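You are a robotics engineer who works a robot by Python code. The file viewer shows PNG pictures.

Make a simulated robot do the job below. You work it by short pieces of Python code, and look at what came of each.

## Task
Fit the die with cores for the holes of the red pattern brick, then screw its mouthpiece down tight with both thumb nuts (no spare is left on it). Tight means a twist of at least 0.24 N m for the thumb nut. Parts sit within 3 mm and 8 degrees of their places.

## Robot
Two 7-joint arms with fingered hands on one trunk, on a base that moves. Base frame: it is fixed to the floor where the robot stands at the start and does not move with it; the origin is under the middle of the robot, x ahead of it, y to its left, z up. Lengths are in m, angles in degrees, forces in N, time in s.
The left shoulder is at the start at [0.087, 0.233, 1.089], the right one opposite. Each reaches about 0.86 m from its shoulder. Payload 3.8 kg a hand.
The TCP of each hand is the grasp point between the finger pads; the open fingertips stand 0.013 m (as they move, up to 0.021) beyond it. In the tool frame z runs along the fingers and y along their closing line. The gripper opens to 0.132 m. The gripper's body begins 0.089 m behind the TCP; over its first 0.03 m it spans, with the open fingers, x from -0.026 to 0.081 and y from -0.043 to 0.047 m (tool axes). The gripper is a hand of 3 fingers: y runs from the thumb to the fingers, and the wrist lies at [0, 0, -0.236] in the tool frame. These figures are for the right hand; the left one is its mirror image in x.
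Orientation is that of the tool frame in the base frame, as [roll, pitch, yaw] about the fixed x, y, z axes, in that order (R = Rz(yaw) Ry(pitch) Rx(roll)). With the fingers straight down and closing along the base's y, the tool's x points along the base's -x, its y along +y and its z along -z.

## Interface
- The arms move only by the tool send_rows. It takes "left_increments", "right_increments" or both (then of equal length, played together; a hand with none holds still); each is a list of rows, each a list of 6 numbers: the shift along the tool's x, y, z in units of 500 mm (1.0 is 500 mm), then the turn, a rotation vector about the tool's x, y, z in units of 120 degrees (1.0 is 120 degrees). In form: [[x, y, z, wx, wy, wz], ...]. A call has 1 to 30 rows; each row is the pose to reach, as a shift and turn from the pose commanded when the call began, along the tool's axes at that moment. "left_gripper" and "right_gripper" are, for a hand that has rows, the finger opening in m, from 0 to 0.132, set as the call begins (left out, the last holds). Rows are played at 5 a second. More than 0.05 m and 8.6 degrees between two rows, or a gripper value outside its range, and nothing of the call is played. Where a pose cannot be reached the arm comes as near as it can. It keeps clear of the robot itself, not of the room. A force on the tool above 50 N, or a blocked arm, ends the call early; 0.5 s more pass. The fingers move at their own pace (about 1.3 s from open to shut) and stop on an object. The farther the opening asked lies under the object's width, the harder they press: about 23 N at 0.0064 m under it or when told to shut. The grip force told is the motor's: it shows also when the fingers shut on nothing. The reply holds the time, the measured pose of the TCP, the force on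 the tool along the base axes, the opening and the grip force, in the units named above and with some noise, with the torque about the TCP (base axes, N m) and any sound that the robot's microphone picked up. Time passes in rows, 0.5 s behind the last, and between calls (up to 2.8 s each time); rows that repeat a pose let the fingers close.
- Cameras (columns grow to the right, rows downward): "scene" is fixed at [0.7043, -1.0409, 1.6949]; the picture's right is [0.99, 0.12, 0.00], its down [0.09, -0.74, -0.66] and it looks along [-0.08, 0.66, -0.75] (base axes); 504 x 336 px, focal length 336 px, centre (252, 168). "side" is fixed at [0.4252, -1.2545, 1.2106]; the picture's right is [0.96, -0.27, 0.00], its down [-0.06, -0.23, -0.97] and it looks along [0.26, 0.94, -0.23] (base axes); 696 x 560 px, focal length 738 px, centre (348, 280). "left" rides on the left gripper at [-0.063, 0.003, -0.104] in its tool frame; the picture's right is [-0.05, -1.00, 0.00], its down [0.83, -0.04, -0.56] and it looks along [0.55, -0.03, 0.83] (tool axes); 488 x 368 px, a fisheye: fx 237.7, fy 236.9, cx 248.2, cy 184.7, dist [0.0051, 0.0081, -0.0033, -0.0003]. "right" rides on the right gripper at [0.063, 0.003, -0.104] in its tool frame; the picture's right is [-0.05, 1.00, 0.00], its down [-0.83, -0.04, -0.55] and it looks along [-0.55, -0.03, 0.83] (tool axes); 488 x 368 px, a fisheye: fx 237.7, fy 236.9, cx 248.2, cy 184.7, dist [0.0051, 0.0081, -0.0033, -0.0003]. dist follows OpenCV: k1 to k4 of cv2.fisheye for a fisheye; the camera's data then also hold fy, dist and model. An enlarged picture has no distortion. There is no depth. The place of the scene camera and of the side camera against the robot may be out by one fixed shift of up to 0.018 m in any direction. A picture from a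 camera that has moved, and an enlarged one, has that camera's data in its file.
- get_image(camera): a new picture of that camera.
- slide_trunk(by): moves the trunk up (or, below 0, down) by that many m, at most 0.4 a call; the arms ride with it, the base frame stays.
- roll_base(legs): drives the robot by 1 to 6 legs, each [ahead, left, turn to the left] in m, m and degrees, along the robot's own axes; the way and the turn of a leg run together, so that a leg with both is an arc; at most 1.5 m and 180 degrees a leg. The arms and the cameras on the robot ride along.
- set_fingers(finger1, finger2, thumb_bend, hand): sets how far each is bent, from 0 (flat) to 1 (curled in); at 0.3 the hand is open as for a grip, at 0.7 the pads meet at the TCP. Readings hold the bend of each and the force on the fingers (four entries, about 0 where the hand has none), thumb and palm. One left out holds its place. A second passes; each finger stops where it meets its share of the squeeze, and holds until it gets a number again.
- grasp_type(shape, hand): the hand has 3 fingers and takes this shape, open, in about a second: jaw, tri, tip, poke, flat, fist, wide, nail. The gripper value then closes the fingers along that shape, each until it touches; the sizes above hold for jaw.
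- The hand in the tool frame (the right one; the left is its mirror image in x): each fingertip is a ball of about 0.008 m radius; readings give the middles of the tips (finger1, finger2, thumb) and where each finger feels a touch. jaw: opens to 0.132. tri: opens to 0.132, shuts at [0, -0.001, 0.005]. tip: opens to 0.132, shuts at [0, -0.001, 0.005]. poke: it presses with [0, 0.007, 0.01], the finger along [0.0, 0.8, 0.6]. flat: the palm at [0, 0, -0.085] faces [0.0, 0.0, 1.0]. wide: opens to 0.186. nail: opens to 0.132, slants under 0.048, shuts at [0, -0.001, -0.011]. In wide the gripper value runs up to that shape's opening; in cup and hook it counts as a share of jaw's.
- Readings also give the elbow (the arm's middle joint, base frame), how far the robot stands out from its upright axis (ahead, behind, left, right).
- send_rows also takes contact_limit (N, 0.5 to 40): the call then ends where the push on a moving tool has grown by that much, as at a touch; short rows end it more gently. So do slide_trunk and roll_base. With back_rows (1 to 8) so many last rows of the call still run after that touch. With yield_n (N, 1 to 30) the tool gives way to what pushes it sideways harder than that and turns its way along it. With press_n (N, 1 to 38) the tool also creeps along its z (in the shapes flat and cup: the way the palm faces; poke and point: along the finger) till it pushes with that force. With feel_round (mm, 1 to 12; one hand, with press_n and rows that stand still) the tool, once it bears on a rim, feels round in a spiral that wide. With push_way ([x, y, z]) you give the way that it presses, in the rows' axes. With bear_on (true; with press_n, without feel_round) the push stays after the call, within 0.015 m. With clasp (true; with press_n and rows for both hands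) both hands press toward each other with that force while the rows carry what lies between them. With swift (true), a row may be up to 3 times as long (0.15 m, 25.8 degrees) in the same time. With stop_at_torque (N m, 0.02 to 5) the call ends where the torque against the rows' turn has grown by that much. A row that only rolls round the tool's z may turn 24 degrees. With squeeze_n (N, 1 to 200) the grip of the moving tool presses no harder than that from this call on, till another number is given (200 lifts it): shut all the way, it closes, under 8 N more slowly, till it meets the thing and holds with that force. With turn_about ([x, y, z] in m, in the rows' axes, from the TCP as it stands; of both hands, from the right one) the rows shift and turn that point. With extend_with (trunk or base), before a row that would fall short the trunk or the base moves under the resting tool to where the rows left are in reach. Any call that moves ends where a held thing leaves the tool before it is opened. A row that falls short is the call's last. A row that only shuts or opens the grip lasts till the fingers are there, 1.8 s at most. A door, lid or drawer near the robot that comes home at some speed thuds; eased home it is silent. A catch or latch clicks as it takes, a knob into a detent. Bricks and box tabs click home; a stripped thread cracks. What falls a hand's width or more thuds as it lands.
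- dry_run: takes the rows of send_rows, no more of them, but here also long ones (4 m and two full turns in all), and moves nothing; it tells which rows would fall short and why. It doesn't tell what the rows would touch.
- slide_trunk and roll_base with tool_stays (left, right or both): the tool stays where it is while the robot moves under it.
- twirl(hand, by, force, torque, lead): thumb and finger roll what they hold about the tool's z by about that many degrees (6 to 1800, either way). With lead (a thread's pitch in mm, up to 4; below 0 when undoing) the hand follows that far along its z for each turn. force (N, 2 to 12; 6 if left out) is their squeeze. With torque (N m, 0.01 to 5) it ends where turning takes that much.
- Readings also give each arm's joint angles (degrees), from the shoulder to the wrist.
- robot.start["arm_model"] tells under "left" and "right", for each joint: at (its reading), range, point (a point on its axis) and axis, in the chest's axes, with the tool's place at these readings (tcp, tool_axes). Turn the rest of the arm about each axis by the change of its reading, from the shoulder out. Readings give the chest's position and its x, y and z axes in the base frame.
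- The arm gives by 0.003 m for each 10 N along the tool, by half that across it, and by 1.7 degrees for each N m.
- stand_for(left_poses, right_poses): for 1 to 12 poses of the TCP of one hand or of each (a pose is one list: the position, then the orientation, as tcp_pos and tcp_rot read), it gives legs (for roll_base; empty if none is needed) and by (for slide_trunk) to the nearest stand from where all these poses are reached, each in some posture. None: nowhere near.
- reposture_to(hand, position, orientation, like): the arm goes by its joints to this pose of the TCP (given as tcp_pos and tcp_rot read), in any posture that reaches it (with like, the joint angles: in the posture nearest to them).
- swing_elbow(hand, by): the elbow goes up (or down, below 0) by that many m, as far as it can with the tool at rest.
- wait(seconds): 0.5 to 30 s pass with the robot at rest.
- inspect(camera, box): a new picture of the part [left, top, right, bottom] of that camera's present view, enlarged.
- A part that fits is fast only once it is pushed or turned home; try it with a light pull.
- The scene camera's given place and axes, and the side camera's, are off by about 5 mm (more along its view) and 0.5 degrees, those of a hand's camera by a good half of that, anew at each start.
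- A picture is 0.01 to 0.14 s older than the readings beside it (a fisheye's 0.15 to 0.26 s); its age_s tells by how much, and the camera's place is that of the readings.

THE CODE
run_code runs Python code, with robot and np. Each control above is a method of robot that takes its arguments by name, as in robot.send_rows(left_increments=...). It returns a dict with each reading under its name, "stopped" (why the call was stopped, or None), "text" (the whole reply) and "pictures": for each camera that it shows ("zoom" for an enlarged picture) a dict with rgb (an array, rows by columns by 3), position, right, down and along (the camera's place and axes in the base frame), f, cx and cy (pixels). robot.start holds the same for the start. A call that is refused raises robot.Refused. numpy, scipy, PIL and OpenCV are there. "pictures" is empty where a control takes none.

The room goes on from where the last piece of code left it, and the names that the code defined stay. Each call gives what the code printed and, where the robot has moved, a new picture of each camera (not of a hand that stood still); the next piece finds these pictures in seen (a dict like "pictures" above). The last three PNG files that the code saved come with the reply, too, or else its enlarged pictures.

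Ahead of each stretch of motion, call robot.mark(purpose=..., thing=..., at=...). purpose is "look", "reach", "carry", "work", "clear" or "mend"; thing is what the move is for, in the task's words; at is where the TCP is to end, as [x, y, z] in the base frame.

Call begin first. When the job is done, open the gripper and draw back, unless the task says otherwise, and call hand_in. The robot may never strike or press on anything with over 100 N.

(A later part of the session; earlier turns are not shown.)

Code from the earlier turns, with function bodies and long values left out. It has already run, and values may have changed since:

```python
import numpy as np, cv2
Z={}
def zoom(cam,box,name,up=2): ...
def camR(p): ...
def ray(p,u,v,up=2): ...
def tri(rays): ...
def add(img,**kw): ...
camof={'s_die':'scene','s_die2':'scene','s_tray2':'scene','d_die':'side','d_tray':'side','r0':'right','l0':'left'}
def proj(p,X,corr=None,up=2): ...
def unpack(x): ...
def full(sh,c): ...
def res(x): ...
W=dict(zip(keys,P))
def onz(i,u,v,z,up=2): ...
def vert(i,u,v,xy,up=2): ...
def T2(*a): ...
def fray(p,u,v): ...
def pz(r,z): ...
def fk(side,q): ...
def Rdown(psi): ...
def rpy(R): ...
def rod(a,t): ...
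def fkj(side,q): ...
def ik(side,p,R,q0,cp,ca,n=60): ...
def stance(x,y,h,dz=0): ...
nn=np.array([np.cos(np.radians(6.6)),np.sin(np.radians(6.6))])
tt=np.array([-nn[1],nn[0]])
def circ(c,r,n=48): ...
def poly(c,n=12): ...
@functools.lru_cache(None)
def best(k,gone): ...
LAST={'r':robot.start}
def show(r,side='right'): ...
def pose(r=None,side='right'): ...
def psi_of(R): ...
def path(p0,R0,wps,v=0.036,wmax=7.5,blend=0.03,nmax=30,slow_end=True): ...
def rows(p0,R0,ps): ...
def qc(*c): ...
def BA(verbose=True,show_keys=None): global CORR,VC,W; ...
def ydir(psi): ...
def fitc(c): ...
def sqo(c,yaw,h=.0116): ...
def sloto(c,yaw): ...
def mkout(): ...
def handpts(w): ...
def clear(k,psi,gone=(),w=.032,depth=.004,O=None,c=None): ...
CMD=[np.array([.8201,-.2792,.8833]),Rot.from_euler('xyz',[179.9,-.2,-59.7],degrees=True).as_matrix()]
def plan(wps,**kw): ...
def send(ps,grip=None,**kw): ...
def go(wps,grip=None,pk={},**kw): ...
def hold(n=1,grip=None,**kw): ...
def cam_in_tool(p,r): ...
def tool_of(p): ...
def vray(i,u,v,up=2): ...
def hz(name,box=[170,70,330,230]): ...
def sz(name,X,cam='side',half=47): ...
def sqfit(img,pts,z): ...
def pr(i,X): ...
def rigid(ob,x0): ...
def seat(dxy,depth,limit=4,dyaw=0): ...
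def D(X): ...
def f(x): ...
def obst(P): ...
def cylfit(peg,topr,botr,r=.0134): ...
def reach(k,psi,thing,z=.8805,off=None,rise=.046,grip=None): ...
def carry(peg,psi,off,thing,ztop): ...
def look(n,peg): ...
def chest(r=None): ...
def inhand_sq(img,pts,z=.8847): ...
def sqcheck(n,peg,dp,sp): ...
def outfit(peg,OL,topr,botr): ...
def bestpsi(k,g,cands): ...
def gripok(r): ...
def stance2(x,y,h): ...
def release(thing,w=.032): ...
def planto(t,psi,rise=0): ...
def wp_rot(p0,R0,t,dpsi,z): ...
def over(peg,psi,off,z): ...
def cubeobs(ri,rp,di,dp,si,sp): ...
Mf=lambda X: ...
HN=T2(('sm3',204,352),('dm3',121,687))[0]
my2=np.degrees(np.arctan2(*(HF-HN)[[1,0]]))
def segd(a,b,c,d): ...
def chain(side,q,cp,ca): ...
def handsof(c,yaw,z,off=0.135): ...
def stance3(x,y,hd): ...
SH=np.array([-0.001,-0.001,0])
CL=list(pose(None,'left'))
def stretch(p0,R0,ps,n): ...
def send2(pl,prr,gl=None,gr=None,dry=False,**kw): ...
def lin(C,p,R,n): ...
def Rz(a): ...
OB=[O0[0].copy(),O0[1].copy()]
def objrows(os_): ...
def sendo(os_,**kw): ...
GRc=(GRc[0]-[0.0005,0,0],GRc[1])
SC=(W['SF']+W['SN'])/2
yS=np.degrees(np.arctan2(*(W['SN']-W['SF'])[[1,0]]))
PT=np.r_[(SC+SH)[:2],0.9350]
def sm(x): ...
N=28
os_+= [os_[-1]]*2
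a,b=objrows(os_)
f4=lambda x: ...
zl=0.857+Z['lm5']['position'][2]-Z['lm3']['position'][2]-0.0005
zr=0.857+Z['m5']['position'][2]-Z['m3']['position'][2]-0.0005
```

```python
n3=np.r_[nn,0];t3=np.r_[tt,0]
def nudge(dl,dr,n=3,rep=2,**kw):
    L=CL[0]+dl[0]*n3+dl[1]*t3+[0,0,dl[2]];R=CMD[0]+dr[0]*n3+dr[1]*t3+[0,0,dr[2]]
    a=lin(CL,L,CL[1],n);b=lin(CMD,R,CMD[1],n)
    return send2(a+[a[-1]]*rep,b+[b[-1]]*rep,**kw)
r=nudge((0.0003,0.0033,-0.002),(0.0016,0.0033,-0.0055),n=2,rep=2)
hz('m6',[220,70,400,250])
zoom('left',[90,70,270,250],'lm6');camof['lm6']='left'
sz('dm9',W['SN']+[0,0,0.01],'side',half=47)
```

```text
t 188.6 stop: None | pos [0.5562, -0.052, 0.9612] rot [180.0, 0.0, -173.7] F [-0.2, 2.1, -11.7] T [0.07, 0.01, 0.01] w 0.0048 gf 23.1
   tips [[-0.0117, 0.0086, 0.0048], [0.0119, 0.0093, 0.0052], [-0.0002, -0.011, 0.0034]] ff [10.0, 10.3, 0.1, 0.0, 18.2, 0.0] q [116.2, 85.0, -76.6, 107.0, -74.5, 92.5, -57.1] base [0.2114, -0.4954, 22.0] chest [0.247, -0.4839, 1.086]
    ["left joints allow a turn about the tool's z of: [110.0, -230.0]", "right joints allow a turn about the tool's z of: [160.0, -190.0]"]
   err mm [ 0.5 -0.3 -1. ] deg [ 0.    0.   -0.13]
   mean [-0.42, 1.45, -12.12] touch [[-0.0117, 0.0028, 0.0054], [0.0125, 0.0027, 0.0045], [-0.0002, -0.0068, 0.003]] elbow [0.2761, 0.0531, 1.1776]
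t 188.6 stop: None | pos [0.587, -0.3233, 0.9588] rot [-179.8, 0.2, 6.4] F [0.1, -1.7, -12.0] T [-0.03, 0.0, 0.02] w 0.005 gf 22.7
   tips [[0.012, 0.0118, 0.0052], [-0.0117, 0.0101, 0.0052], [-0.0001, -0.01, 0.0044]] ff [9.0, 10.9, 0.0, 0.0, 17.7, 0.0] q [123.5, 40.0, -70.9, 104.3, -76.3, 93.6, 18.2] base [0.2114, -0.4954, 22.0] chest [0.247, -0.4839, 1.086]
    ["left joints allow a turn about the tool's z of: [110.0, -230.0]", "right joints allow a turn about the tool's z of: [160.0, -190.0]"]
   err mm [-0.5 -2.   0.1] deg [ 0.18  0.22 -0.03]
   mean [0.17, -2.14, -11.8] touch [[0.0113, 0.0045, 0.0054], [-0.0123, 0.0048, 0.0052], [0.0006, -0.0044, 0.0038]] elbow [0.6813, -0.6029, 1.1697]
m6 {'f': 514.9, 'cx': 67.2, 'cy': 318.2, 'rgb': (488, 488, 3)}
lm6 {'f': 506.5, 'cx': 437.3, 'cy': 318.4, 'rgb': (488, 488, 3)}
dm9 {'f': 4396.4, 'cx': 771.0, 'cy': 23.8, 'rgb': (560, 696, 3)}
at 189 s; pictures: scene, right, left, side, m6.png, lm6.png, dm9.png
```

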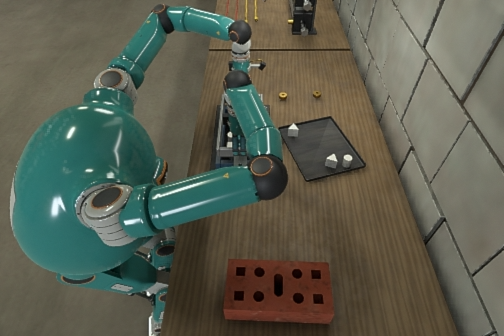

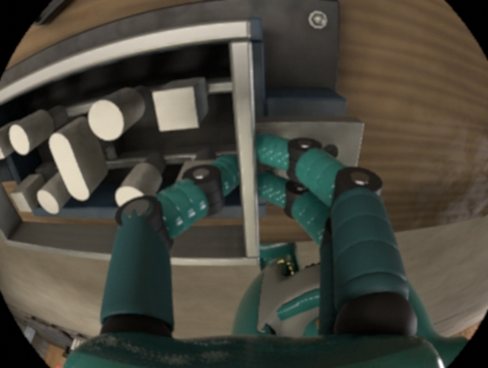

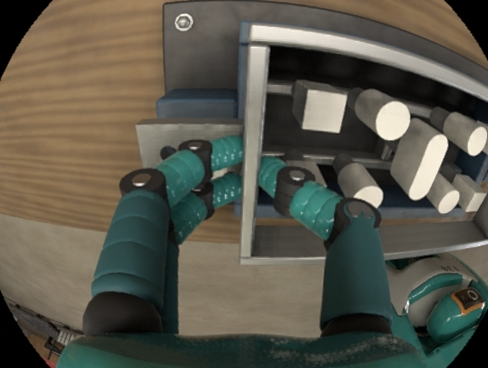

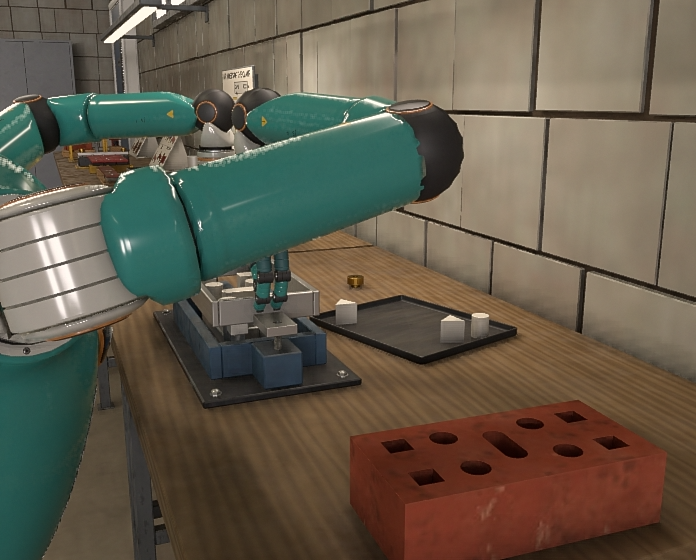

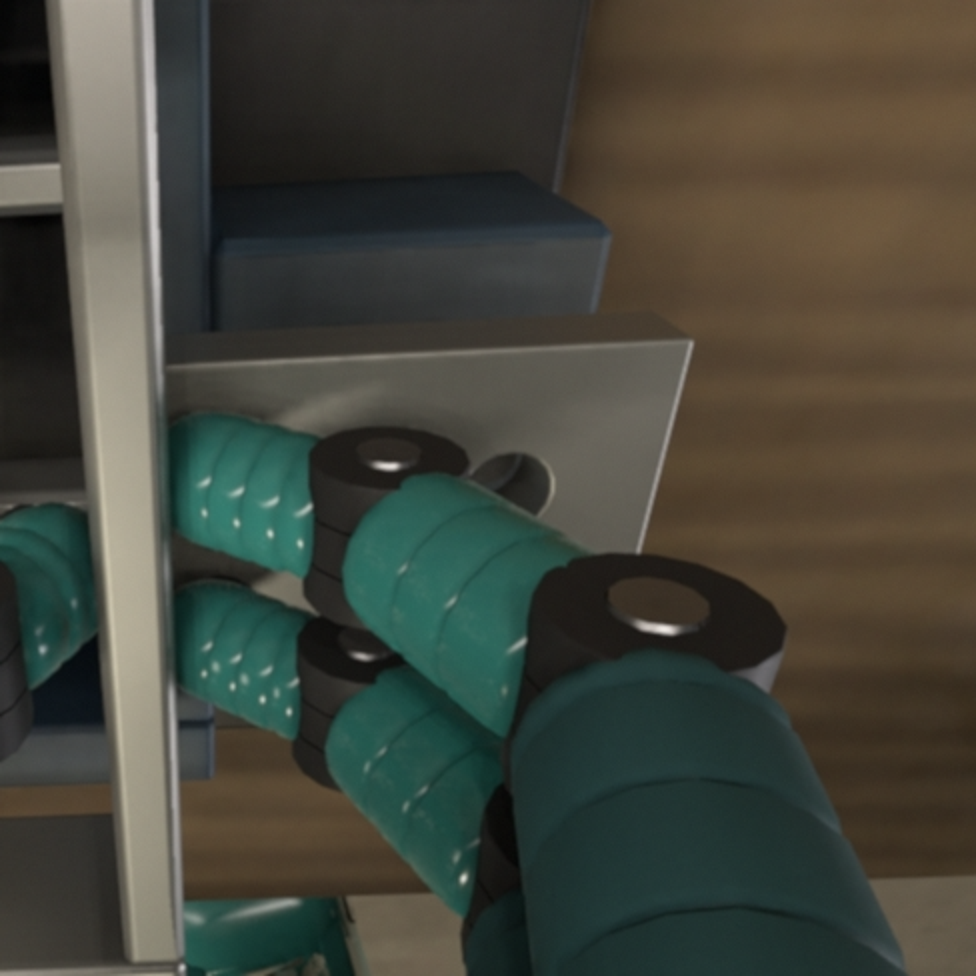

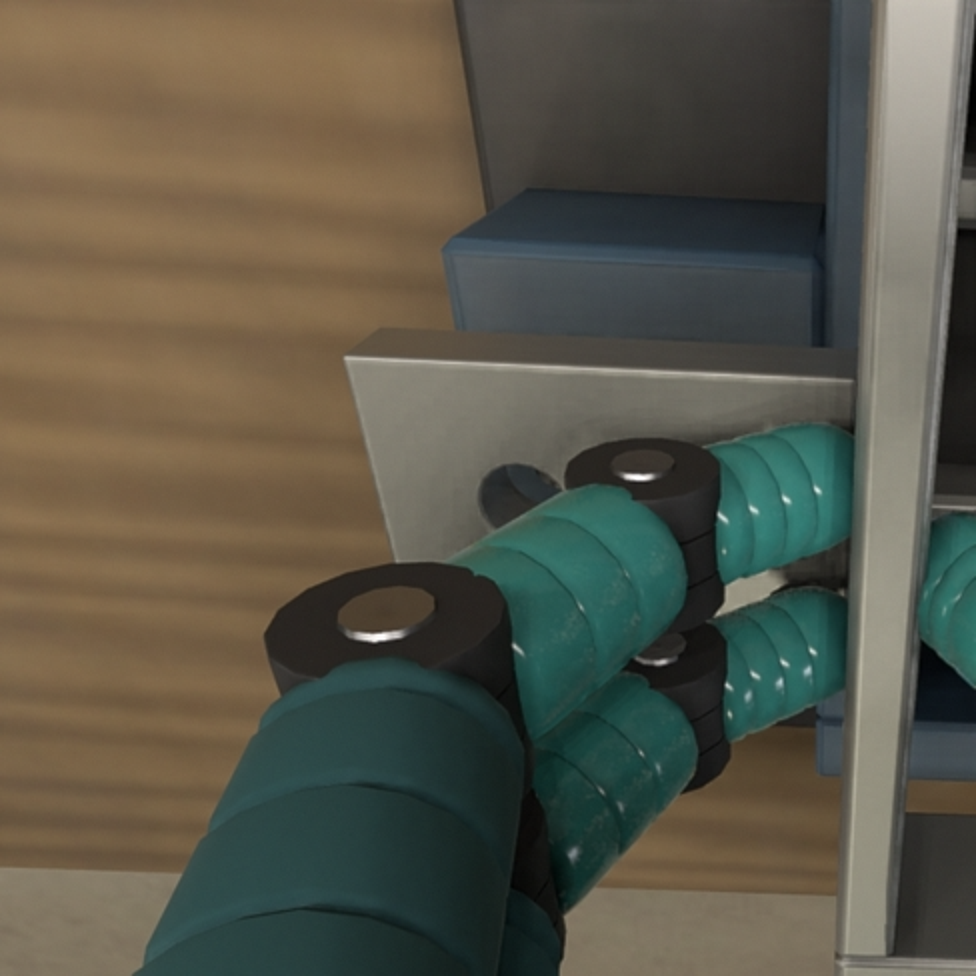

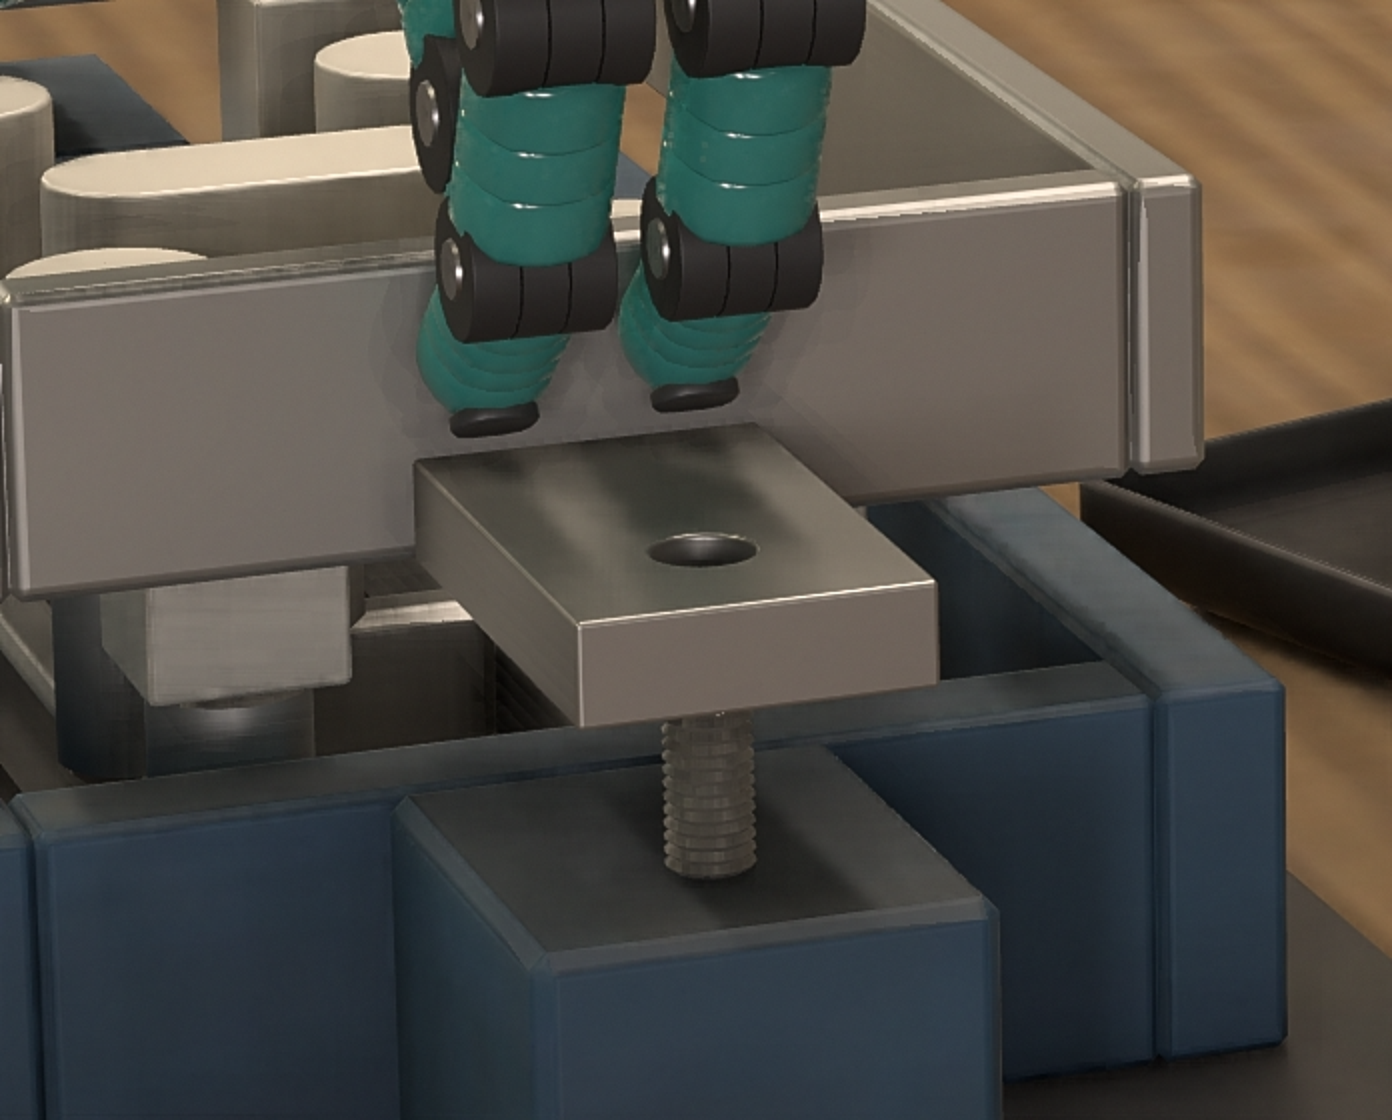

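```python
zl=0.857+Z['lm6']['position'][2]-Z['lm3']['position'][2]-0.0005;zr=0.857+Z['m6']['position'][2]-Z['m3']['position'][2]-0.0011;print(zl,zr)
print('R lug corner',f4(D(onz('m6',693,342,zr))),'boss',f4(D(onz('m6',609,236,0.9004))),f4(D(onz('m6',217,254,0.9004))),'diecorner',f4(D(onz('m6',213,778,0.9004))))
print('L lug corner',f4(D(onz('lm6',345,357,zl))),'boss',f4(D(onz('lm6',443,250,0.9004))),f4(D(onz('lm6',820,265,0.9004))),'diecorner',f4(D(onz('lm6',817,775,0.9004))))
for z in (0.934,0.935,0.936):print(z,'hole',f4(D(onz('dm9',703,550,z))))
```

```text
0.9402 0.9359000000000001
R lug corner [[  19.6 -203.2  935.9]] boss [[  24.  -205.5  900.4]] [[  24.4 -147.   900.4]] diecorner [[ -80.4 -145.4  900.4]]
L lug corner [[ 16.5 203.6 940.2]] boss [[ 20.3 204.7 900.4]] [[ 20.9 145.6 900.4]] diecorner [[-85.8 144.2 900.4]]
0.934 hole [[   1.8 -178.5  934. ]]
0.935 hole [[   0.8 -181.7  935. ]]
0.936 hole [[  -0.1 -184.9  936. ]]
at 189 s; pictures: none, as the robot has not moved
```

```python
L1=CL[0]-0.001*n3-0.0005*t3;R1=CMD[0]-0.0002*t3
dzs=[0.0,0.002,0.005,0.008,0.012,0.016,0.020,0.024,0.027,0.030,0.032]
a=[(L1-[0,0,d+0.0015],CL[1]) for d in dzs];b=[(R1-[0,0,d],CMD[1]) for d in dzs]
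r=send2(a,b,contact_limit=7)
hz('m7',[220,70,400,250])
zoom('left',[90,70,270,250],'lm7');camof['lm7']='left'
sz('dm10',W['SN']+[0,0,0.01],'side',half=47)
```

```text
t 191.3 stop: stopped in row 11 (left hand): the force on the tool changed by as much as was asked; the commanded pose now lies on the row's line, as far along as the tool got | pos [0.5549, -0.053, 0.936] rot [180.0, 0.1, -173.7] F [0.9, 1.7, -9.2] T [0.05, 0.05, 0.06] w 0.0047 gf 23.1
   tips [[-0.0117, 0.0086, 0.0048], [0.0119, 0.0093, 0.0052], [0.0, -0.0111, 0.0038]] ff [10.2, 9.8, 0.0, 0.0, 18.5, 0.0] q [112.4, 84.7, -77.6, 108.4, -76.9, 88.7, -56.6] base [0.2114, -0.4954, 22.0] chest [0.2464, -0.4852, 1.0923]
    ["left joints allow a turn about the tool's z of: [110.0, -230.0]", "right joints allow a turn about the tool's z of: [190.0, -190.0]", "stopped in row 11 (left hand): the force on the tool changed by as much as was asked; the commanded pose now lies on the row's line, as far along as the tool got"]
   mean None touch [[-0.0125, 0.0026, 0.005], [0.011, 0.0032, 0.0046], [-0.0003, -0.0065, 0.0037]] elbow [0.2758, 0.0552, 1.1733]
t 191.3 stop: stopped in row 11 (left hand): the force on the tool changed by as much as was asked; the commanded pose now lies on the row's line, as far along as the tool got | pos [0.5864, -0.3227, 0.9347] rot [-179.8, 0.2, 6.4] F [-0.9, -1.7, -9.8] T [-0.01, -0.01, 0.01] w 0.0048 gf 22.8
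   tips [[0.0114, 0.0097, 0.0043], [-0.0117, 0.0101, 0.0052], [-0.0001, -0.01, 0.0044]] ff [9.2, 11.3, 0.0, 0.0, 19.5, 0.0] q [120.2, 39.4, -72.5, 105.4, -79.5, 91.5, 18.4] base [0.2114, -0.4954, 22.0] chest [0.2464, -0.4852, 1.0923]
    ["left joints allow a turn about the tool's z of: [110.0, -230.0]", "right joints allow a turn about the tool's z of: [190.0, -190.0]", "stopped in row 11 (left hand): the force on the tool changed by as much as was asked; the commanded pose now lies on the row's line, as far along as the tool got"]
   mean None touch [[0.0107, 0.0048, 0.0047], [-0.0124, 0.005, 0.0051], [0.0002, -0.0037, 0.0035]] elbow [0.6861, -0.6062, 1.1565]
m7 {'f': 514.9, 'cx': 67.2, 'cy': 318.2, 'rgb': (488, 488, 3)}
lm7 {'f': 506.5, 'cx': 437.3, 'cy': 318.4, 'rgb': (488, 488, 3)}
dm10 {'f': 4396.4, 'cx': 771.0, 'cy': 23.8, 'rgb': (560, 696, 3)}
at 191 s; pictures: scene, right, left, side, m7.png, lm7.png, dm10.png
```

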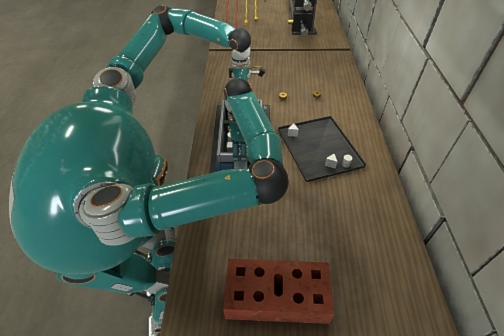

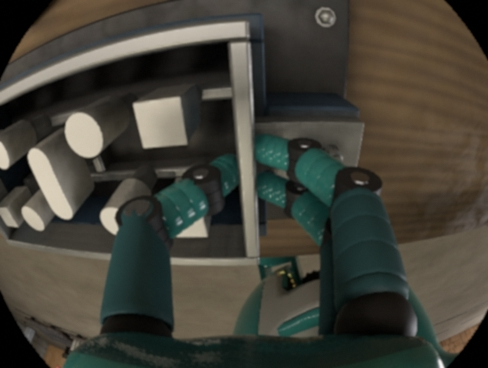

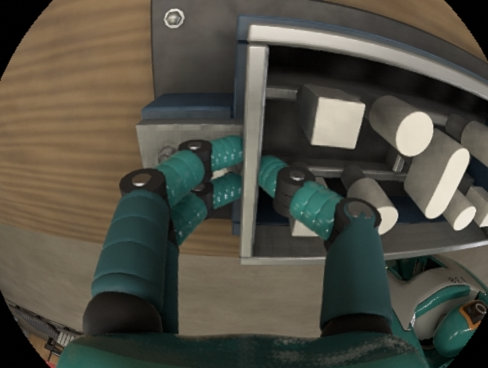

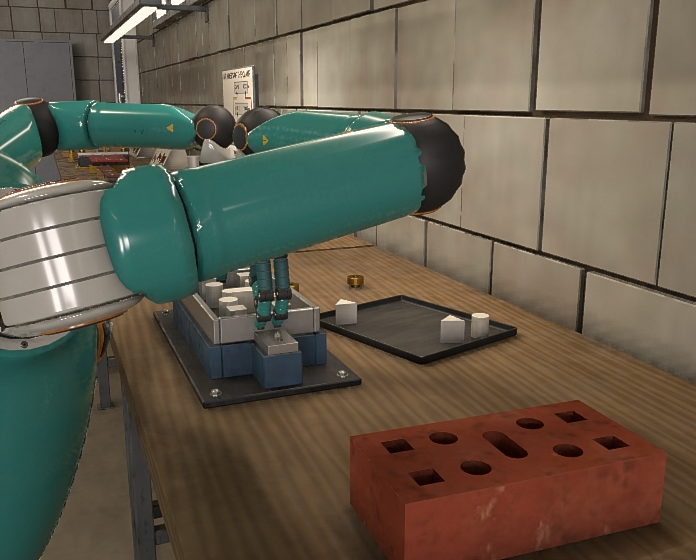

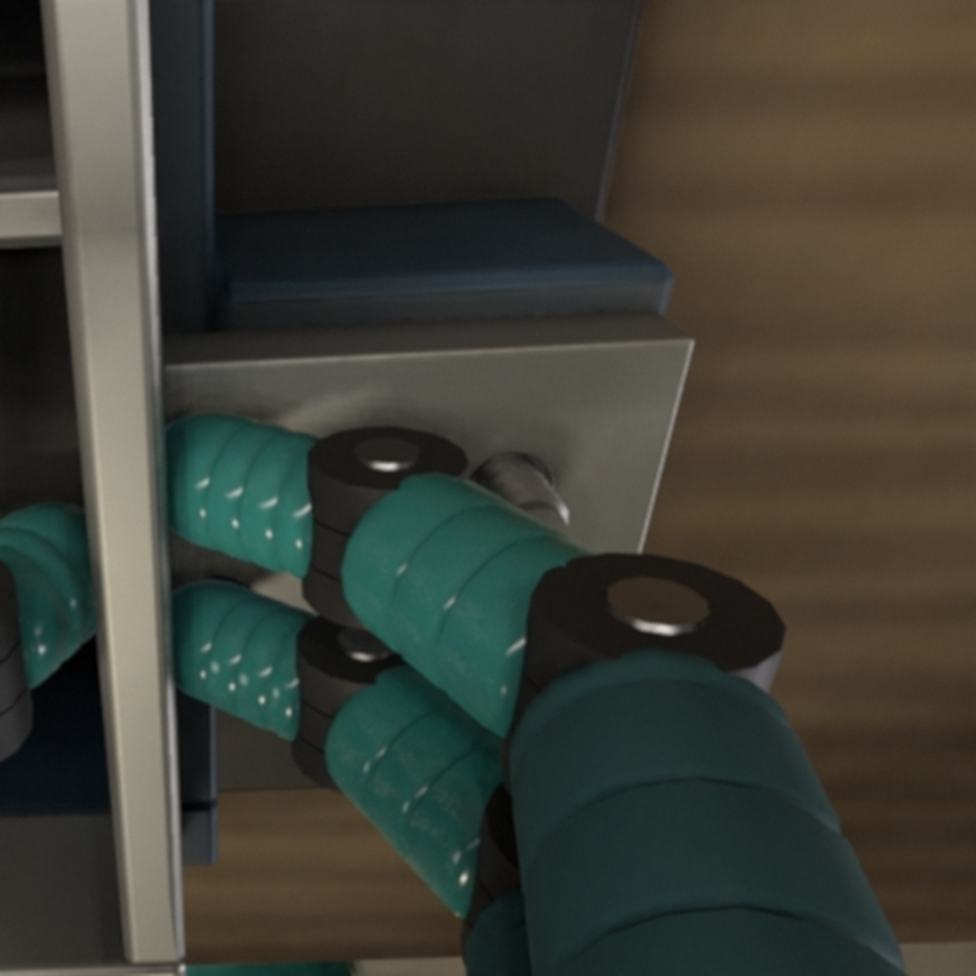

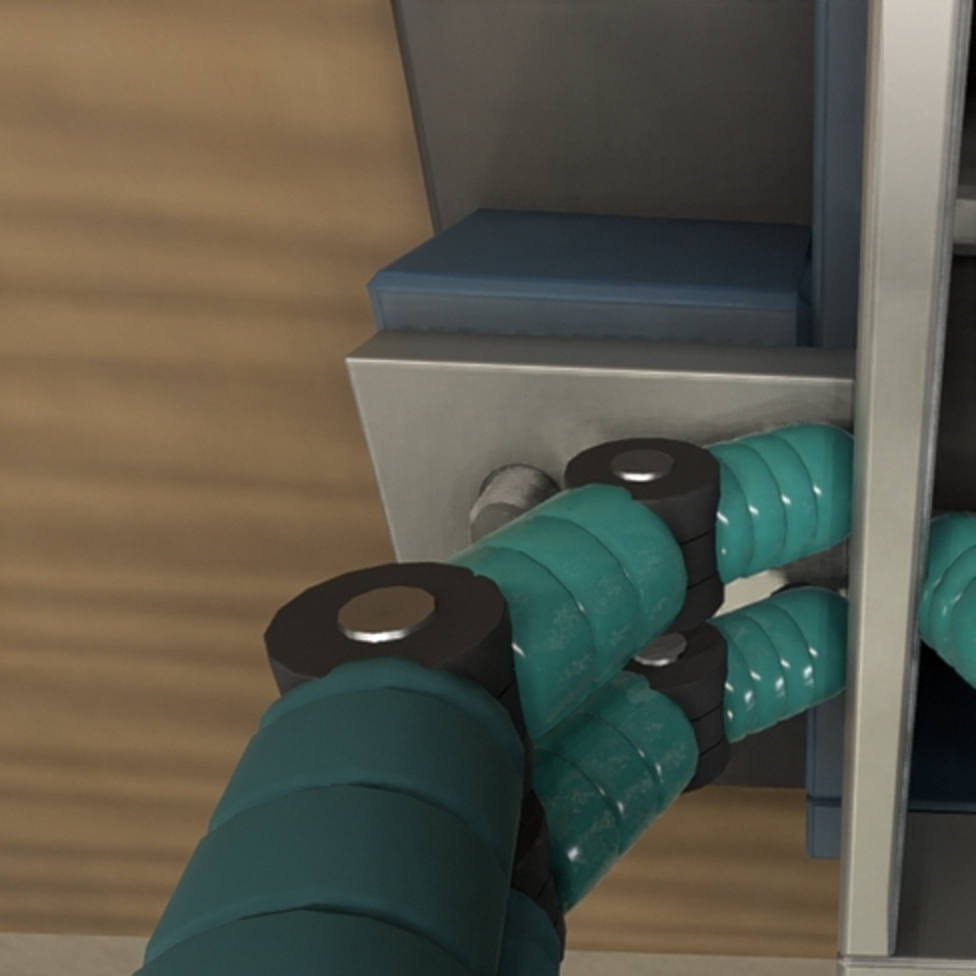

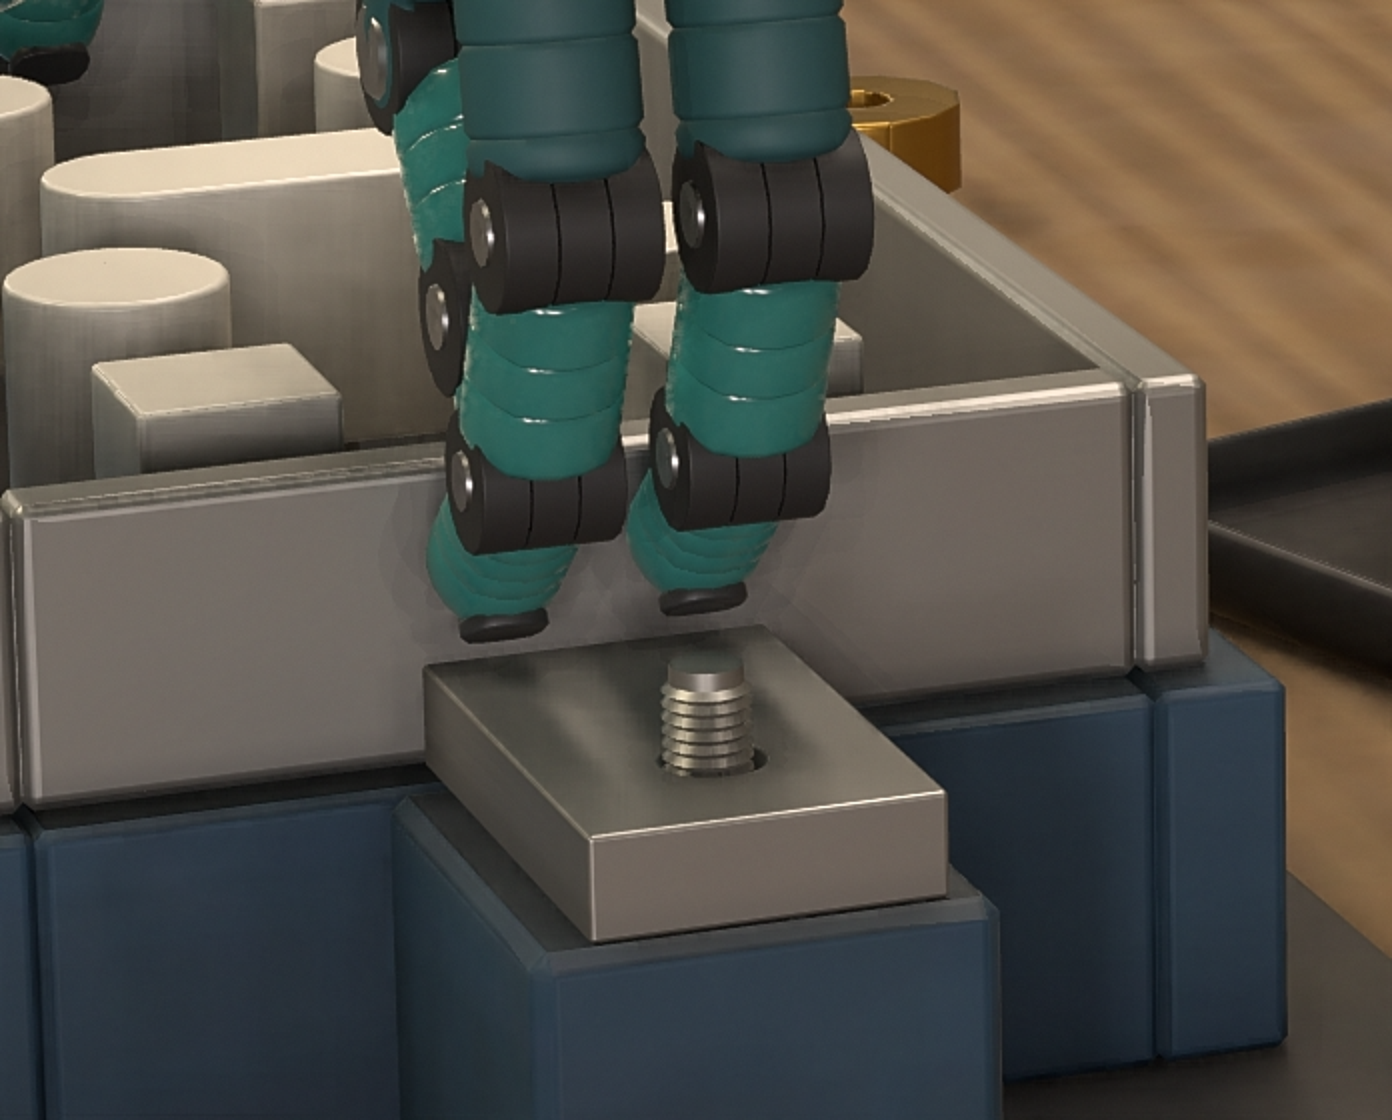

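```python
for nm,(v0,v1) in [('dm8',(350,432)),('dm9',(362,432)),('dm10',(344,386))]:
    g=Z[nm]['rgb'].astype(float).mean(2)[v0:v1,345:362].mean(1);g=g-np.polyval(np.polyfit(np.arange(len(g)),g,2),np.arange(len(g)))
    per=np.arange(4,12,.02);amp=[abs((g*np.hanning(len(g))*np.exp(2j*np.pi*np.arange(len(g))/p_)).sum()) for p_ in per]
    pp=per[np.argmax(amp)];sc=abs(pr(nm,W['SN'])[1]-pr(nm,W['SN']-[0,0,0.01])[1])/2/10
    print(nm,pp,pp/sc)
cpn,can=chest();bn=np.array(LAST['r']['robot x, y, heading'])
for st in [(0.185,-0.02,22),(0.178,0.01,22),(0.165,0.05,22),(0.175,0.0,30)]:
    cp,ca=stance3(*st);qr=np.array(LAST['r']['right_joint angles'])
    print('stance',st,'n',round(float(nn@st[:2]),3))
    for k,z,psi in [('N1',0.87,230),('SF',1.0,186),('SF',0.935,186),('N2',0.87,230),('N2',0.98,230),('SN',1.0,186),('SN',0.935,186)]:
        qr,er,el=ik('right',np.r_[W[k][:2],z],Rdown(psi),qr,cp,ca)
        print('  ',k,z,np.round(qr),round(er,4),np.round(el,2))
print(robot.stand_for(right_poses=[[*W[k][:2].tolist(),z,*rpy(Rdown(psi))] for k,z,psi in [('N1',0.87,230),('SF',0.935,186),('N2',0.87,230),('SN',0.935,186)]])['text'])
```

```text
dm8 6.6999999999999424 1.5080767291231043
dm9 6.6999999999999424 1.5080767291231043
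dm10 6.619999999999944 1.4900698428052168
stance (0.185, -0.02, 22) n 0.181
   N1 0.87 [118.  52. -88.  95. -80.  79.  39.] 0.0 [ 0.67 -0.2   1.16]
   SF 1.0 [135.  70. -80. 130. -62.  86. 105.] 0.0 [ 0.63 -0.29  1.24]
   SF 0.935 [128.  69. -84. 135. -73.  80. 108.] 0.0 [ 0.65 -0.29  1.21]
   N2 0.87 [118.  37. -92.  50. -74.  83.   9.] 0.0 [ 0.66 -0.12  1.14]
   N2 0.98 [131.  37. -99.  44. -63.  91.   4.] 0.0 [ 0.64 -0.11  1.2 ]
   SN 1.0 [110. 144. -74. 129. -65.  95.  29.] 0.0 [ 0.33 -0.52  1.2 ]
   SN 0.935 [105. 144. -84. 134. -72.  81.  28.] 0.0 [ 0.33 -0.52  1.21]
stance (0.178, 0.01, 22) n 0.178
   N1 0.87 [117.  57. -88.  99. -81.  79.  38.] 0.0 [ 0.66 -0.2   1.16]
   SF 1.0 [133.  77. -79. 133. -62.  87. 101.] 0.0 [ 0.61 -0.3   1.24]
   SF 0.935 [126.  75. -83. 138. -73.  81. 105.] 0.0 [ 0.63 -0.29  1.21]
   N2 0.87 [118.  43. -92.  55. -74.  82.   8.] 0.0 [ 0.66 -0.12  1.14]
   N2 0.98 [130.  43. -99.  50. -64.  90.   4.] 0.0 [ 0.64 -0.11  1.2 ]
   SN 1.0 [109. 145. -76. 124. -66.  95.  22.] 0.0 [ 0.32 -0.49  1.2 ]
   SN 0.935 [103. 146. -85. 129. -72.  81.  21.] 0.0 [ 0.32 -0.48  1.21]
stance (0.165, 0.05, 22) n 0.17
   N1 0.87 [115.  63. -87. 102. -81.  80.  34.] 0.0 [ 0.64 -0.2   1.16]
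   SF 1.0 [131.  86. -78. 136. -62.  89.  95.] 0.0 [ 0.58 -0.3   1.23]
   SF 0.935 [123.  84. -81. 140. -73.  82.  98.] 0.0 [ 0.59 -0.3   1.2 ]
   N2 0.87 [116.  48. -91.  59. -75.  82.   6.] 0.0 [ 0.65 -0.11  1.14]
   N2 0.98 [130.  48. -99.  54. -65.  89.   2.] 0.0 [ 0.64 -0.1   1.21]
   SN 1.0 [106. 145. -78. 117. -68.  94.  13.] 0.0 [ 0.3  -0.44  1.2 ]
   SN 0.935 [ 99. 146. -86. 121. -70.  79.  12.] 0.0 [ 0.31 -0.44  1.22]
stance (0.175, 0.0, 30) n 0.174
   N1 0.87 [114.  68. -87. 106. -82.  79.  42.] 0.0 [ 0.68 -0.2   1.16]
   SF 1.0 [131.  86. -76. 138. -61.  89. 106.] 0.0 [ 0.64 -0.29  1.23]
   SF 0.935 [122.  84. -79. 143. -72.  83. 109.] 0.0 [ 0.65 -0.29  1.2 ]
   N2 0.87 [115.  56. -91.  67. -76.  81.  14.] 0.0 [ 0.69 -0.14  1.14]
   N2 0.98 [130.  56. -99.  62. -66.  89.  10.] 0.0 [ 0.67 -0.13  1.21]
   SN 1.0 [119. 147. -81. 127. -70. 103.  22.] 0.0629 [ 0.38 -0.48  1.17]
   SN 0.935 [100. 147. -89. 131. -71.  79.  17.] 0.0782 [ 0.37 -0.47  1.22]
legs: [[0.225, 0.525, 0.0]]
by: 0.0
at 191 s; pictures: scene, side
```

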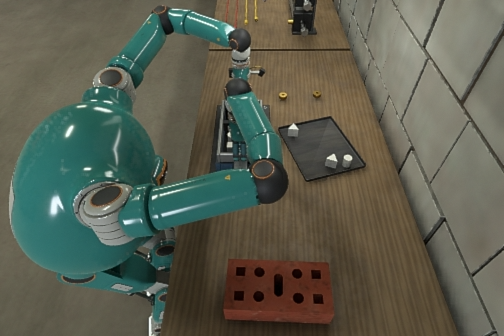

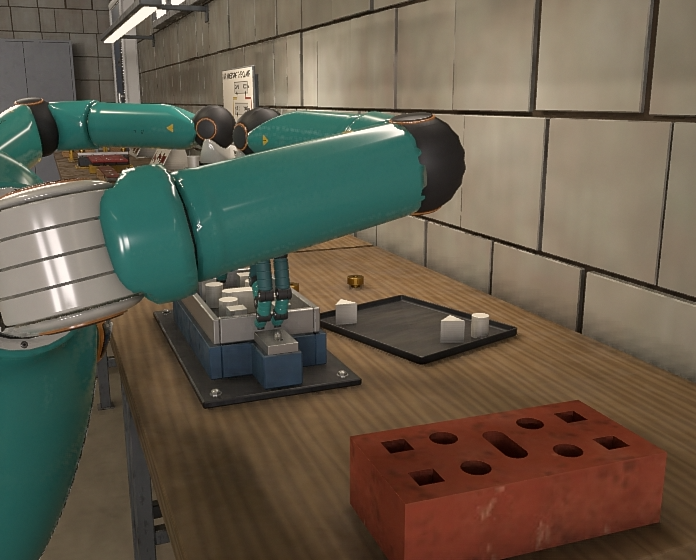

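```python
for st in [(0.185,-0.03,16),(0.183,-0.01,14),(0.185,-0.04,20)]:
    cp,ca=stance3(*st);qr=np.array(LAST['r']['right_joint angles'])
    print('stance',st,'n',round(float(nn@st[:2]),3))
    for k,z,psi in [('N1',0.87,230),('SF',1.0,186),('SF',0.935,186),('N2',0.87,230),('N2',0.98,230),('SN',1.0,186),('SN',0.935,186)]:
        qr,er,el=ik('right',np.r_[W[k][:2],z],Rdown(psi),qr,cp,ca)
        print('  ',k,z,np.round(qr),round(er,4),np.round(el,2))
r=nudge((0,0,-0.003),(0,0,-0.003),n=2,rep=0)
```

```text
stance (0.185, -0.03, 16) n 0.18
   N1 0.87 [121.  41. -89.  86. -79.  79.  35.] 0.0 [ 0.65 -0.2   1.16]
   SF 1.0 [136.  61. -81. 124. -63.  85. 101.] 0.0 [ 0.61 -0.3   1.25]
   SF 0.935 [130.  59. -85. 128. -73.  79. 105.] 0.0 [ 0.63 -0.29  1.22]
   N2 0.87 [119.  18. -90.  24. -74.  87.  -3.] 0.0 [ 0.61 -0.08  1.11]
   N2 0.98 [129.  10. -94.   2. -68. 100. -15.] 0.0069 [ 0.6  -0.07  1.17]
   SN 1.0 [  90.  -10.   26.    2.   31.  115. -152.] 0.7399 [ 0.51 -0.04  0.92]
   SN 0.935 [ 135.    9.  103.  133.   75.   83. -102.] 0.0 [ 0.59 -0.07  1.2 ]
stance (0.183, -0.01, 14) n 0.181
   N1 0.87 [121.  42. -89.  86. -79.  79.  33.] 0.0 [ 0.64 -0.2   1.16]
   SF 1.0 [136.  62. -81. 125. -63.  85.  98.] 0.0 [ 0.6  -0.3   1.25]
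   SF 0.935 [129.  61. -85. 129. -73.  79. 102.] 0.0 [ 0.61 -0.29  1.22]
   N2 0.87 [120.  18. -91.  25. -74.  87.  -5.] 0.0 [ 0.61 -0.08  1.12]
   N2 0.98 [129.  12. -94.   5. -68.  99. -15.] 0.0067 [ 0.6  -0.06  1.17]
   SN 1.0 [  90.  -11.   25.    2.   31.  115. -152.] 0.7424 [ 0.51 -0.03  0.92]
   SN 0.935 [ 135.   11.  104.  129.   75.   83. -102.] 0.0 [ 0.59 -0.07  1.2 ]
stance (0.185, -0.04, 20) n 0.179
   N1 0.87 [120.  45. -89.  89. -79.  79.  38.] 0.0 [ 0.66 -0.2   1.16]
   SF 1.0 [136.  64. -81. 126. -63.  85. 104.] 0.0 [ 0.63 -0.29  1.25]
   SF 0.935 [129.  62. -85. 130. -73.  79. 108.] 0.0 [ 0.64 -0.29  1.22]
   N2 0.87 [119.  28. -92.  37. -73.  85.   4.] 0.0 [ 0.64 -0.11  1.13]
   N2 0.98 [130.  25. -98.  26. -64.  94.  -2.] 0.0 [ 0.62 -0.09  1.18]
   SN 1.0 [108. 138. -71. 130. -64.  94.  34.] 0.0 [ 0.35 -0.54  1.2 ]
   SN 0.935 [103. 138. -80. 135. -71.  81.  34.] 0.0 [ 0.35 -0.54  1.21]
t 191.8 stop: None | pos [0.555, -0.0531, 0.9357] rot [179.8, 0.3, -173.7] F [-0.4, 3.2, -4.0] T [0.04, 0.02, 0.0] w 0.0048 gf 22.6
   tips [[-0.0117, 0.0086, 0.0048], [0.0119, 0.0093, 0.0052], [0.0003, -0.0112, 0.0038]] ff [10.8, 10.4, 0.0, 0.1, 18.4, 0.0] q [112.2, 84.7, -77.6, 108.5, -77.1, 88.5, -56.6] base [0.2114, -0.4954, 22.0] chest [0.2462, -0.4855, 1.0925]
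    ["left joints allow a turn about the tool's z of: [110.0, -230.0]", "right joints allow a turn about the tool's z of: [190.0, -190.0]"]
   err mm [ 0.1 -0.1  2.7] deg [ 0.22 -0.18  0.  ]
   mean None touch [[-0.0109, 0.0022, 0.0048], [0.0113, 0.0031, 0.0046], [-0.0004, -0.0065, 0.0044]] elbow [0.2758, 0.0552, 1.1733]
t 191.8 stop: None | pos [0.5863, -0.3227, 0.9344] rot [-179.7, 0.1, 6.4] F [1.7, -1.7, -4.5] T [-0.02, 0.0, 0.04] w 0.0048 gf 23.0
   tips [[0.0114, 0.0097, 0.0043], [-0.0117, 0.0101, 0.0052], [-0.0001, -0.01, 0.0044]] ff [9.6, 11.9, 0.1, 0.0, 20.2, 0.1] q [120.0, 39.4, -72.5, 105.5, -79.7, 91.4, 18.5] base [0.2114, -0.4954, 22.0] chest [0.2462, -0.4855, 1.0925]
    ["left joints allow a turn about the tool's z of: [110.0, -230.0]", "right joints allow a turn about the tool's z of: [190.0, -190.0]"]
   err mm [-0.1  0.   2.7] deg [ 0.11 -0.09 -0.  ]
   mean None touch [[0.0109, 0.0049, 0.0048], [-0.0118, 0.0048, 0.0047], [0.0004, -0.0039, 0.0038]] elbow [0.6861, -0.6062, 1.1565]
at 192 s; pictures: scene, side
```

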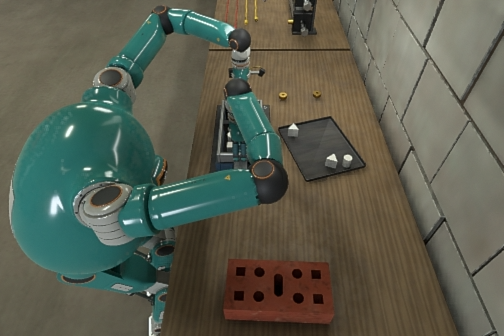

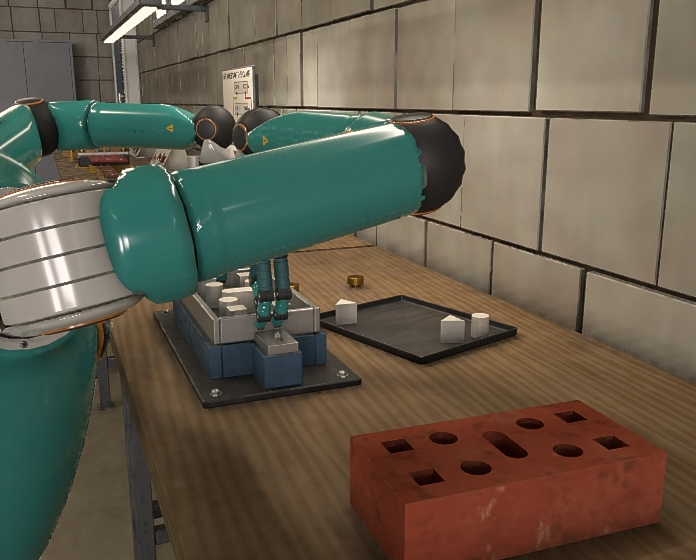

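```python
robot.mark(purpose='clear',thing='mouthpiece',at=[0.586,-0.323,1.0])
r=send2([tuple(CL)],[tuple(CMD)],0.024,0.024)
ok=max(r['left_finger forces']+r['right_finger forces'])<1.0
print(ok)
if ok:
    zs=[0.008,0.025,0.048,0.068,0.078]
    a=[(CL[0]+[0,0,d],CL[1]) for d in (0.008,0.025,0.055,0.085,0.10)];b=[(CMD[0]+[0,0,d],CMD[1]) for d in zs]
    r=send2(a,b)
```

```text
t 194.4 stop: None | pos [0.5553, -0.0527, 0.9355] rot [179.9, 0.2, -173.7] F [-0.6, -0.1, 0.1] T [-0.02, -0.01, -0.01] w 0.023 gf 0.1
   tips [[-0.012, 0.02, 0.0064], [0.0121, 0.0196, 0.0057], [-0.0002, -0.021, 0.0037]] ff [0.0, 0.1, 0.0, 0.0, 0.1, 0.0] q [112.0, 84.6, -77.4, 108.1, -77.0, 88.6, -56.9] base [0.2114, -0.4954, 22.0] chest [0.2455, -0.4853, 1.09]
    ["left joints allow a turn about the tool's z of: [110.0, -230.0]", "right joints allow a turn about the tool's z of: [190.0, -190.0]"]
   err mm [0.4 0.3 2.5] deg [ 0.11 -0.09  0.  ]
   mean [0.33, 0.44, -1.39] touch None elbow [0.2758, 0.0552, 1.1733]
t 194.4 stop: None | pos [0.5861, -0.323, 0.9346] rot [-179.6, 0.1, 6.4] F [0.5, 0.2, -0.3] T [0.0, -0.01, 0.03] w 0.0233 gf 0.1
   tips [[0.0113, 0.0195, 0.0052], [-0.0119, 0.0205, 0.0043], [-0.0002, -0.0205, 0.0037]] ff [0.0, 0.0, 0.0, 0.0, 0.1, 0.0] q [120.0, 39.5, -72.5, 105.4, -79.7, 91.4, 18.4] base [0.2114, -0.4954, 22.0] chest [0.2455, -0.4853, 1.09]
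    ["left joints allow a turn about the tool's z of: [110.0, -230.0]", "right joints allow a turn about the tool's z of: [190.0, -190.0]"]
   err mm [-0.3 -0.3  2.9] deg [ 0.21 -0.08 -0.  ]
   mean [0.04, -0.1, -1.49] touch None elbow [0.6861, -0.6062, 1.1565]
True
t 195.8 stop: None | pos [0.5563, -0.0538, 1.0322] rot [179.9, 0.2, -173.7] F [0.0, -0.5, -0.1] T [0.0, 0.03, 0.0] w 0.023 gf 0.0
   tips [[-0.012, 0.02, 0.0064], [0.0121, 0.0196, 0.0057], [-0.0002, -0.021, 0.0037]] ff [0.0, 0.0, 0.0, 0.0, 0.1, 0.0] q [120.4, 83.4, -71.5, 101.4, -70.8, 101.8, -57.9] base [0.2114, -0.4954, 22.0] chest [0.2455, -0.4853, 1.09]
    ["left joints allow a turn about the tool's z of: [110.0, -230.0]", "right joints allow a turn about the tool's z of: [180.0, -190.0]"]
   err mm [ 1.4 -0.8 -0.8] deg [ 0.11 -0.09  0.  ]
   mean None touch None elbow [0.2823, 0.0474, 1.1972]
t 195.8 stop: None | pos [0.5866, -0.3225, 1.0087] rot [-179.7, 0.2, 6.5] F [-0.6, -0.5, -0.2] T [-0.02, 0.0, -0.02] w 0.0233 gf 0.1
   tips [[0.0113, 0.0195, 0.0052], [-0.0119, 0.0205, 0.0043], [-0.0002, -0.0205, 0.0037]] ff [0.0, 0.0, 0.0, 0.0, 0.0, 0.0] q [126.4, 40.0, -67.6, 100.7, -72.6, 97.8, 16.7] base [0.2114, -0.4954, 22.0] chest [0.2455, -0.4853, 1.09]
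    ["left joints allow a turn about the tool's z of: [110.0, -230.0]", "right joints allow a turn about the tool's z of: [180.0, -190.0]"]
   err mm [ 0.2  0.2 -1. ] deg [0.1  0.01 0.1 ]
   mean None touch None elbow [0.677, -0.6038, 1.1955]
at 196 s; pictures: scene, right, left, side
```

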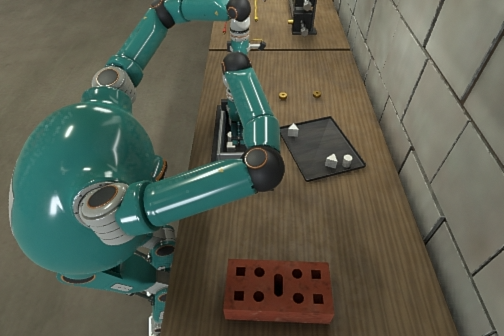

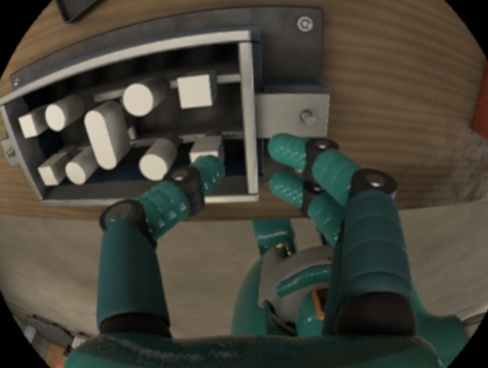

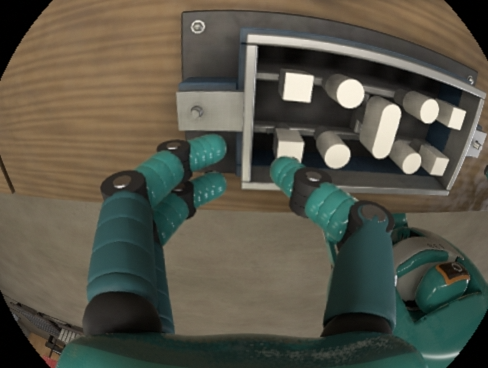

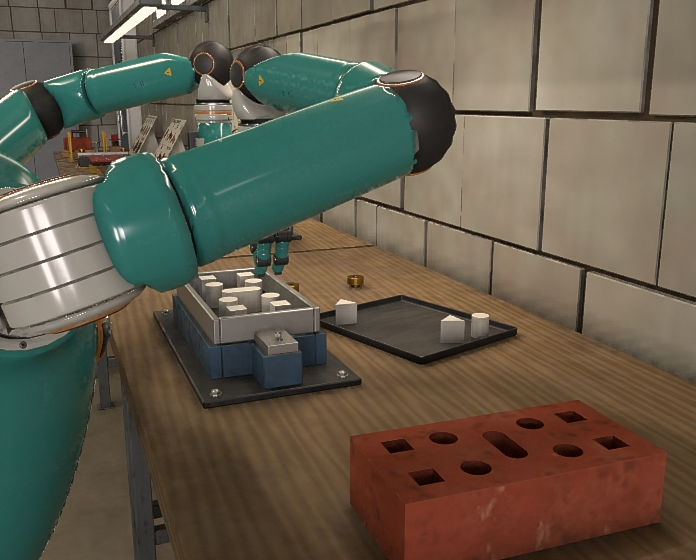

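```python
hz('m8',[240,60,360,180])
robot.mark(purpose='reach',thing='thumb nut',at=[0.7026,0.091,0.868])
b=np.array(LAST['r']['robot x, y, heading']);a=np.radians(b[2]);d=np.array([0.184,-0.028])-b[:2]
leg=[float(d@[np.cos(a),np.sin(a)]),float(d@[-np.sin(a),np.cos(a)]),0.0];print(leg)
r=show(robot.roll_base(legs=[leg]));show(r,'left')
r=show(robot.grasp_type(shape='tip',hand='right'));print(r['right_bend'])
CMD[:]=list(pose(None,'right'));CL[:]=list(pose(None,'left'))
```

```text
m8 {'f': 797.4, 'cx': 33.7, 'cy': 503.8, 'rgb': (488, 488, 3)}
[0.1496862841474673, 0.4436299542841124, 0.0]
t 200.2 stop: None | pos [0.5651, 0.1325, 1.0093] rot [-179.6, 0.1, 5.8] F [0.2, -1.1, 0.9] T [0.04, 0.04, -0.03] w 0.0233 gf 0.0
   tips [[0.0113, 0.0195, 0.0052], [-0.0119, 0.0205, 0.0043], [-0.0002, -0.0205, 0.0037]] ff [0.0, 0.0, 0.0, 0.0, 0.1, 0.0] q [126.4, 40.0, -67.6, 100.6, -72.6, 97.8, 16.7] base [0.1889, -0.0435, 21.5] chest [0.2222, -0.028, 1.0906]
t 200.2 stop: None | pos [0.5362, 0.3999, 1.0334] rot [180.0, 0.2, -174.2] F [0.7, -0.4, 0.5] T [0.0, 0.02, -0.04] w 0.023 gf 0.0
   tips [[-0.012, 0.02, 0.0064], [0.0121, 0.0196, 0.0057], [-0.0002, -0.021, 0.0037]] ff [0.0, 0.0, 0.0, 0.0, 0.0, 0.0] q [120.4, 83.4, -71.5, 101.4, -70.8, 101.9, -57.9] base [0.1889, -0.0435, 21.5] chest [0.2222, -0.028, 1.0906]
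t 201.2 stop: None | pos [0.5649, 0.1337, 1.0094] rot [-179.6, 0.1, 5.8] F [-0.7, -0.5, -0.3] T [-0.01, -0.02, 0.03] w 0.1309 gf 0.1
   tips [[0.0117, 0.0706, 0.0055], [-0.0126, 0.0711, 0.0056], [0.0005, -0.0728, 0.0047]] ff [0.0, 0.0, 0.0, 0.1, 0.0, 0.0] q [126.4, 40.0, -67.6, 100.7, -72.6, 97.8, 16.7] base [0.1888, -0.0433, 21.5] chest [0.2217, -0.0276, 1.0905]
[0.32, 0.31, 0.32]
at 201 s; pictures: scene, right, left, side, m8.png
```

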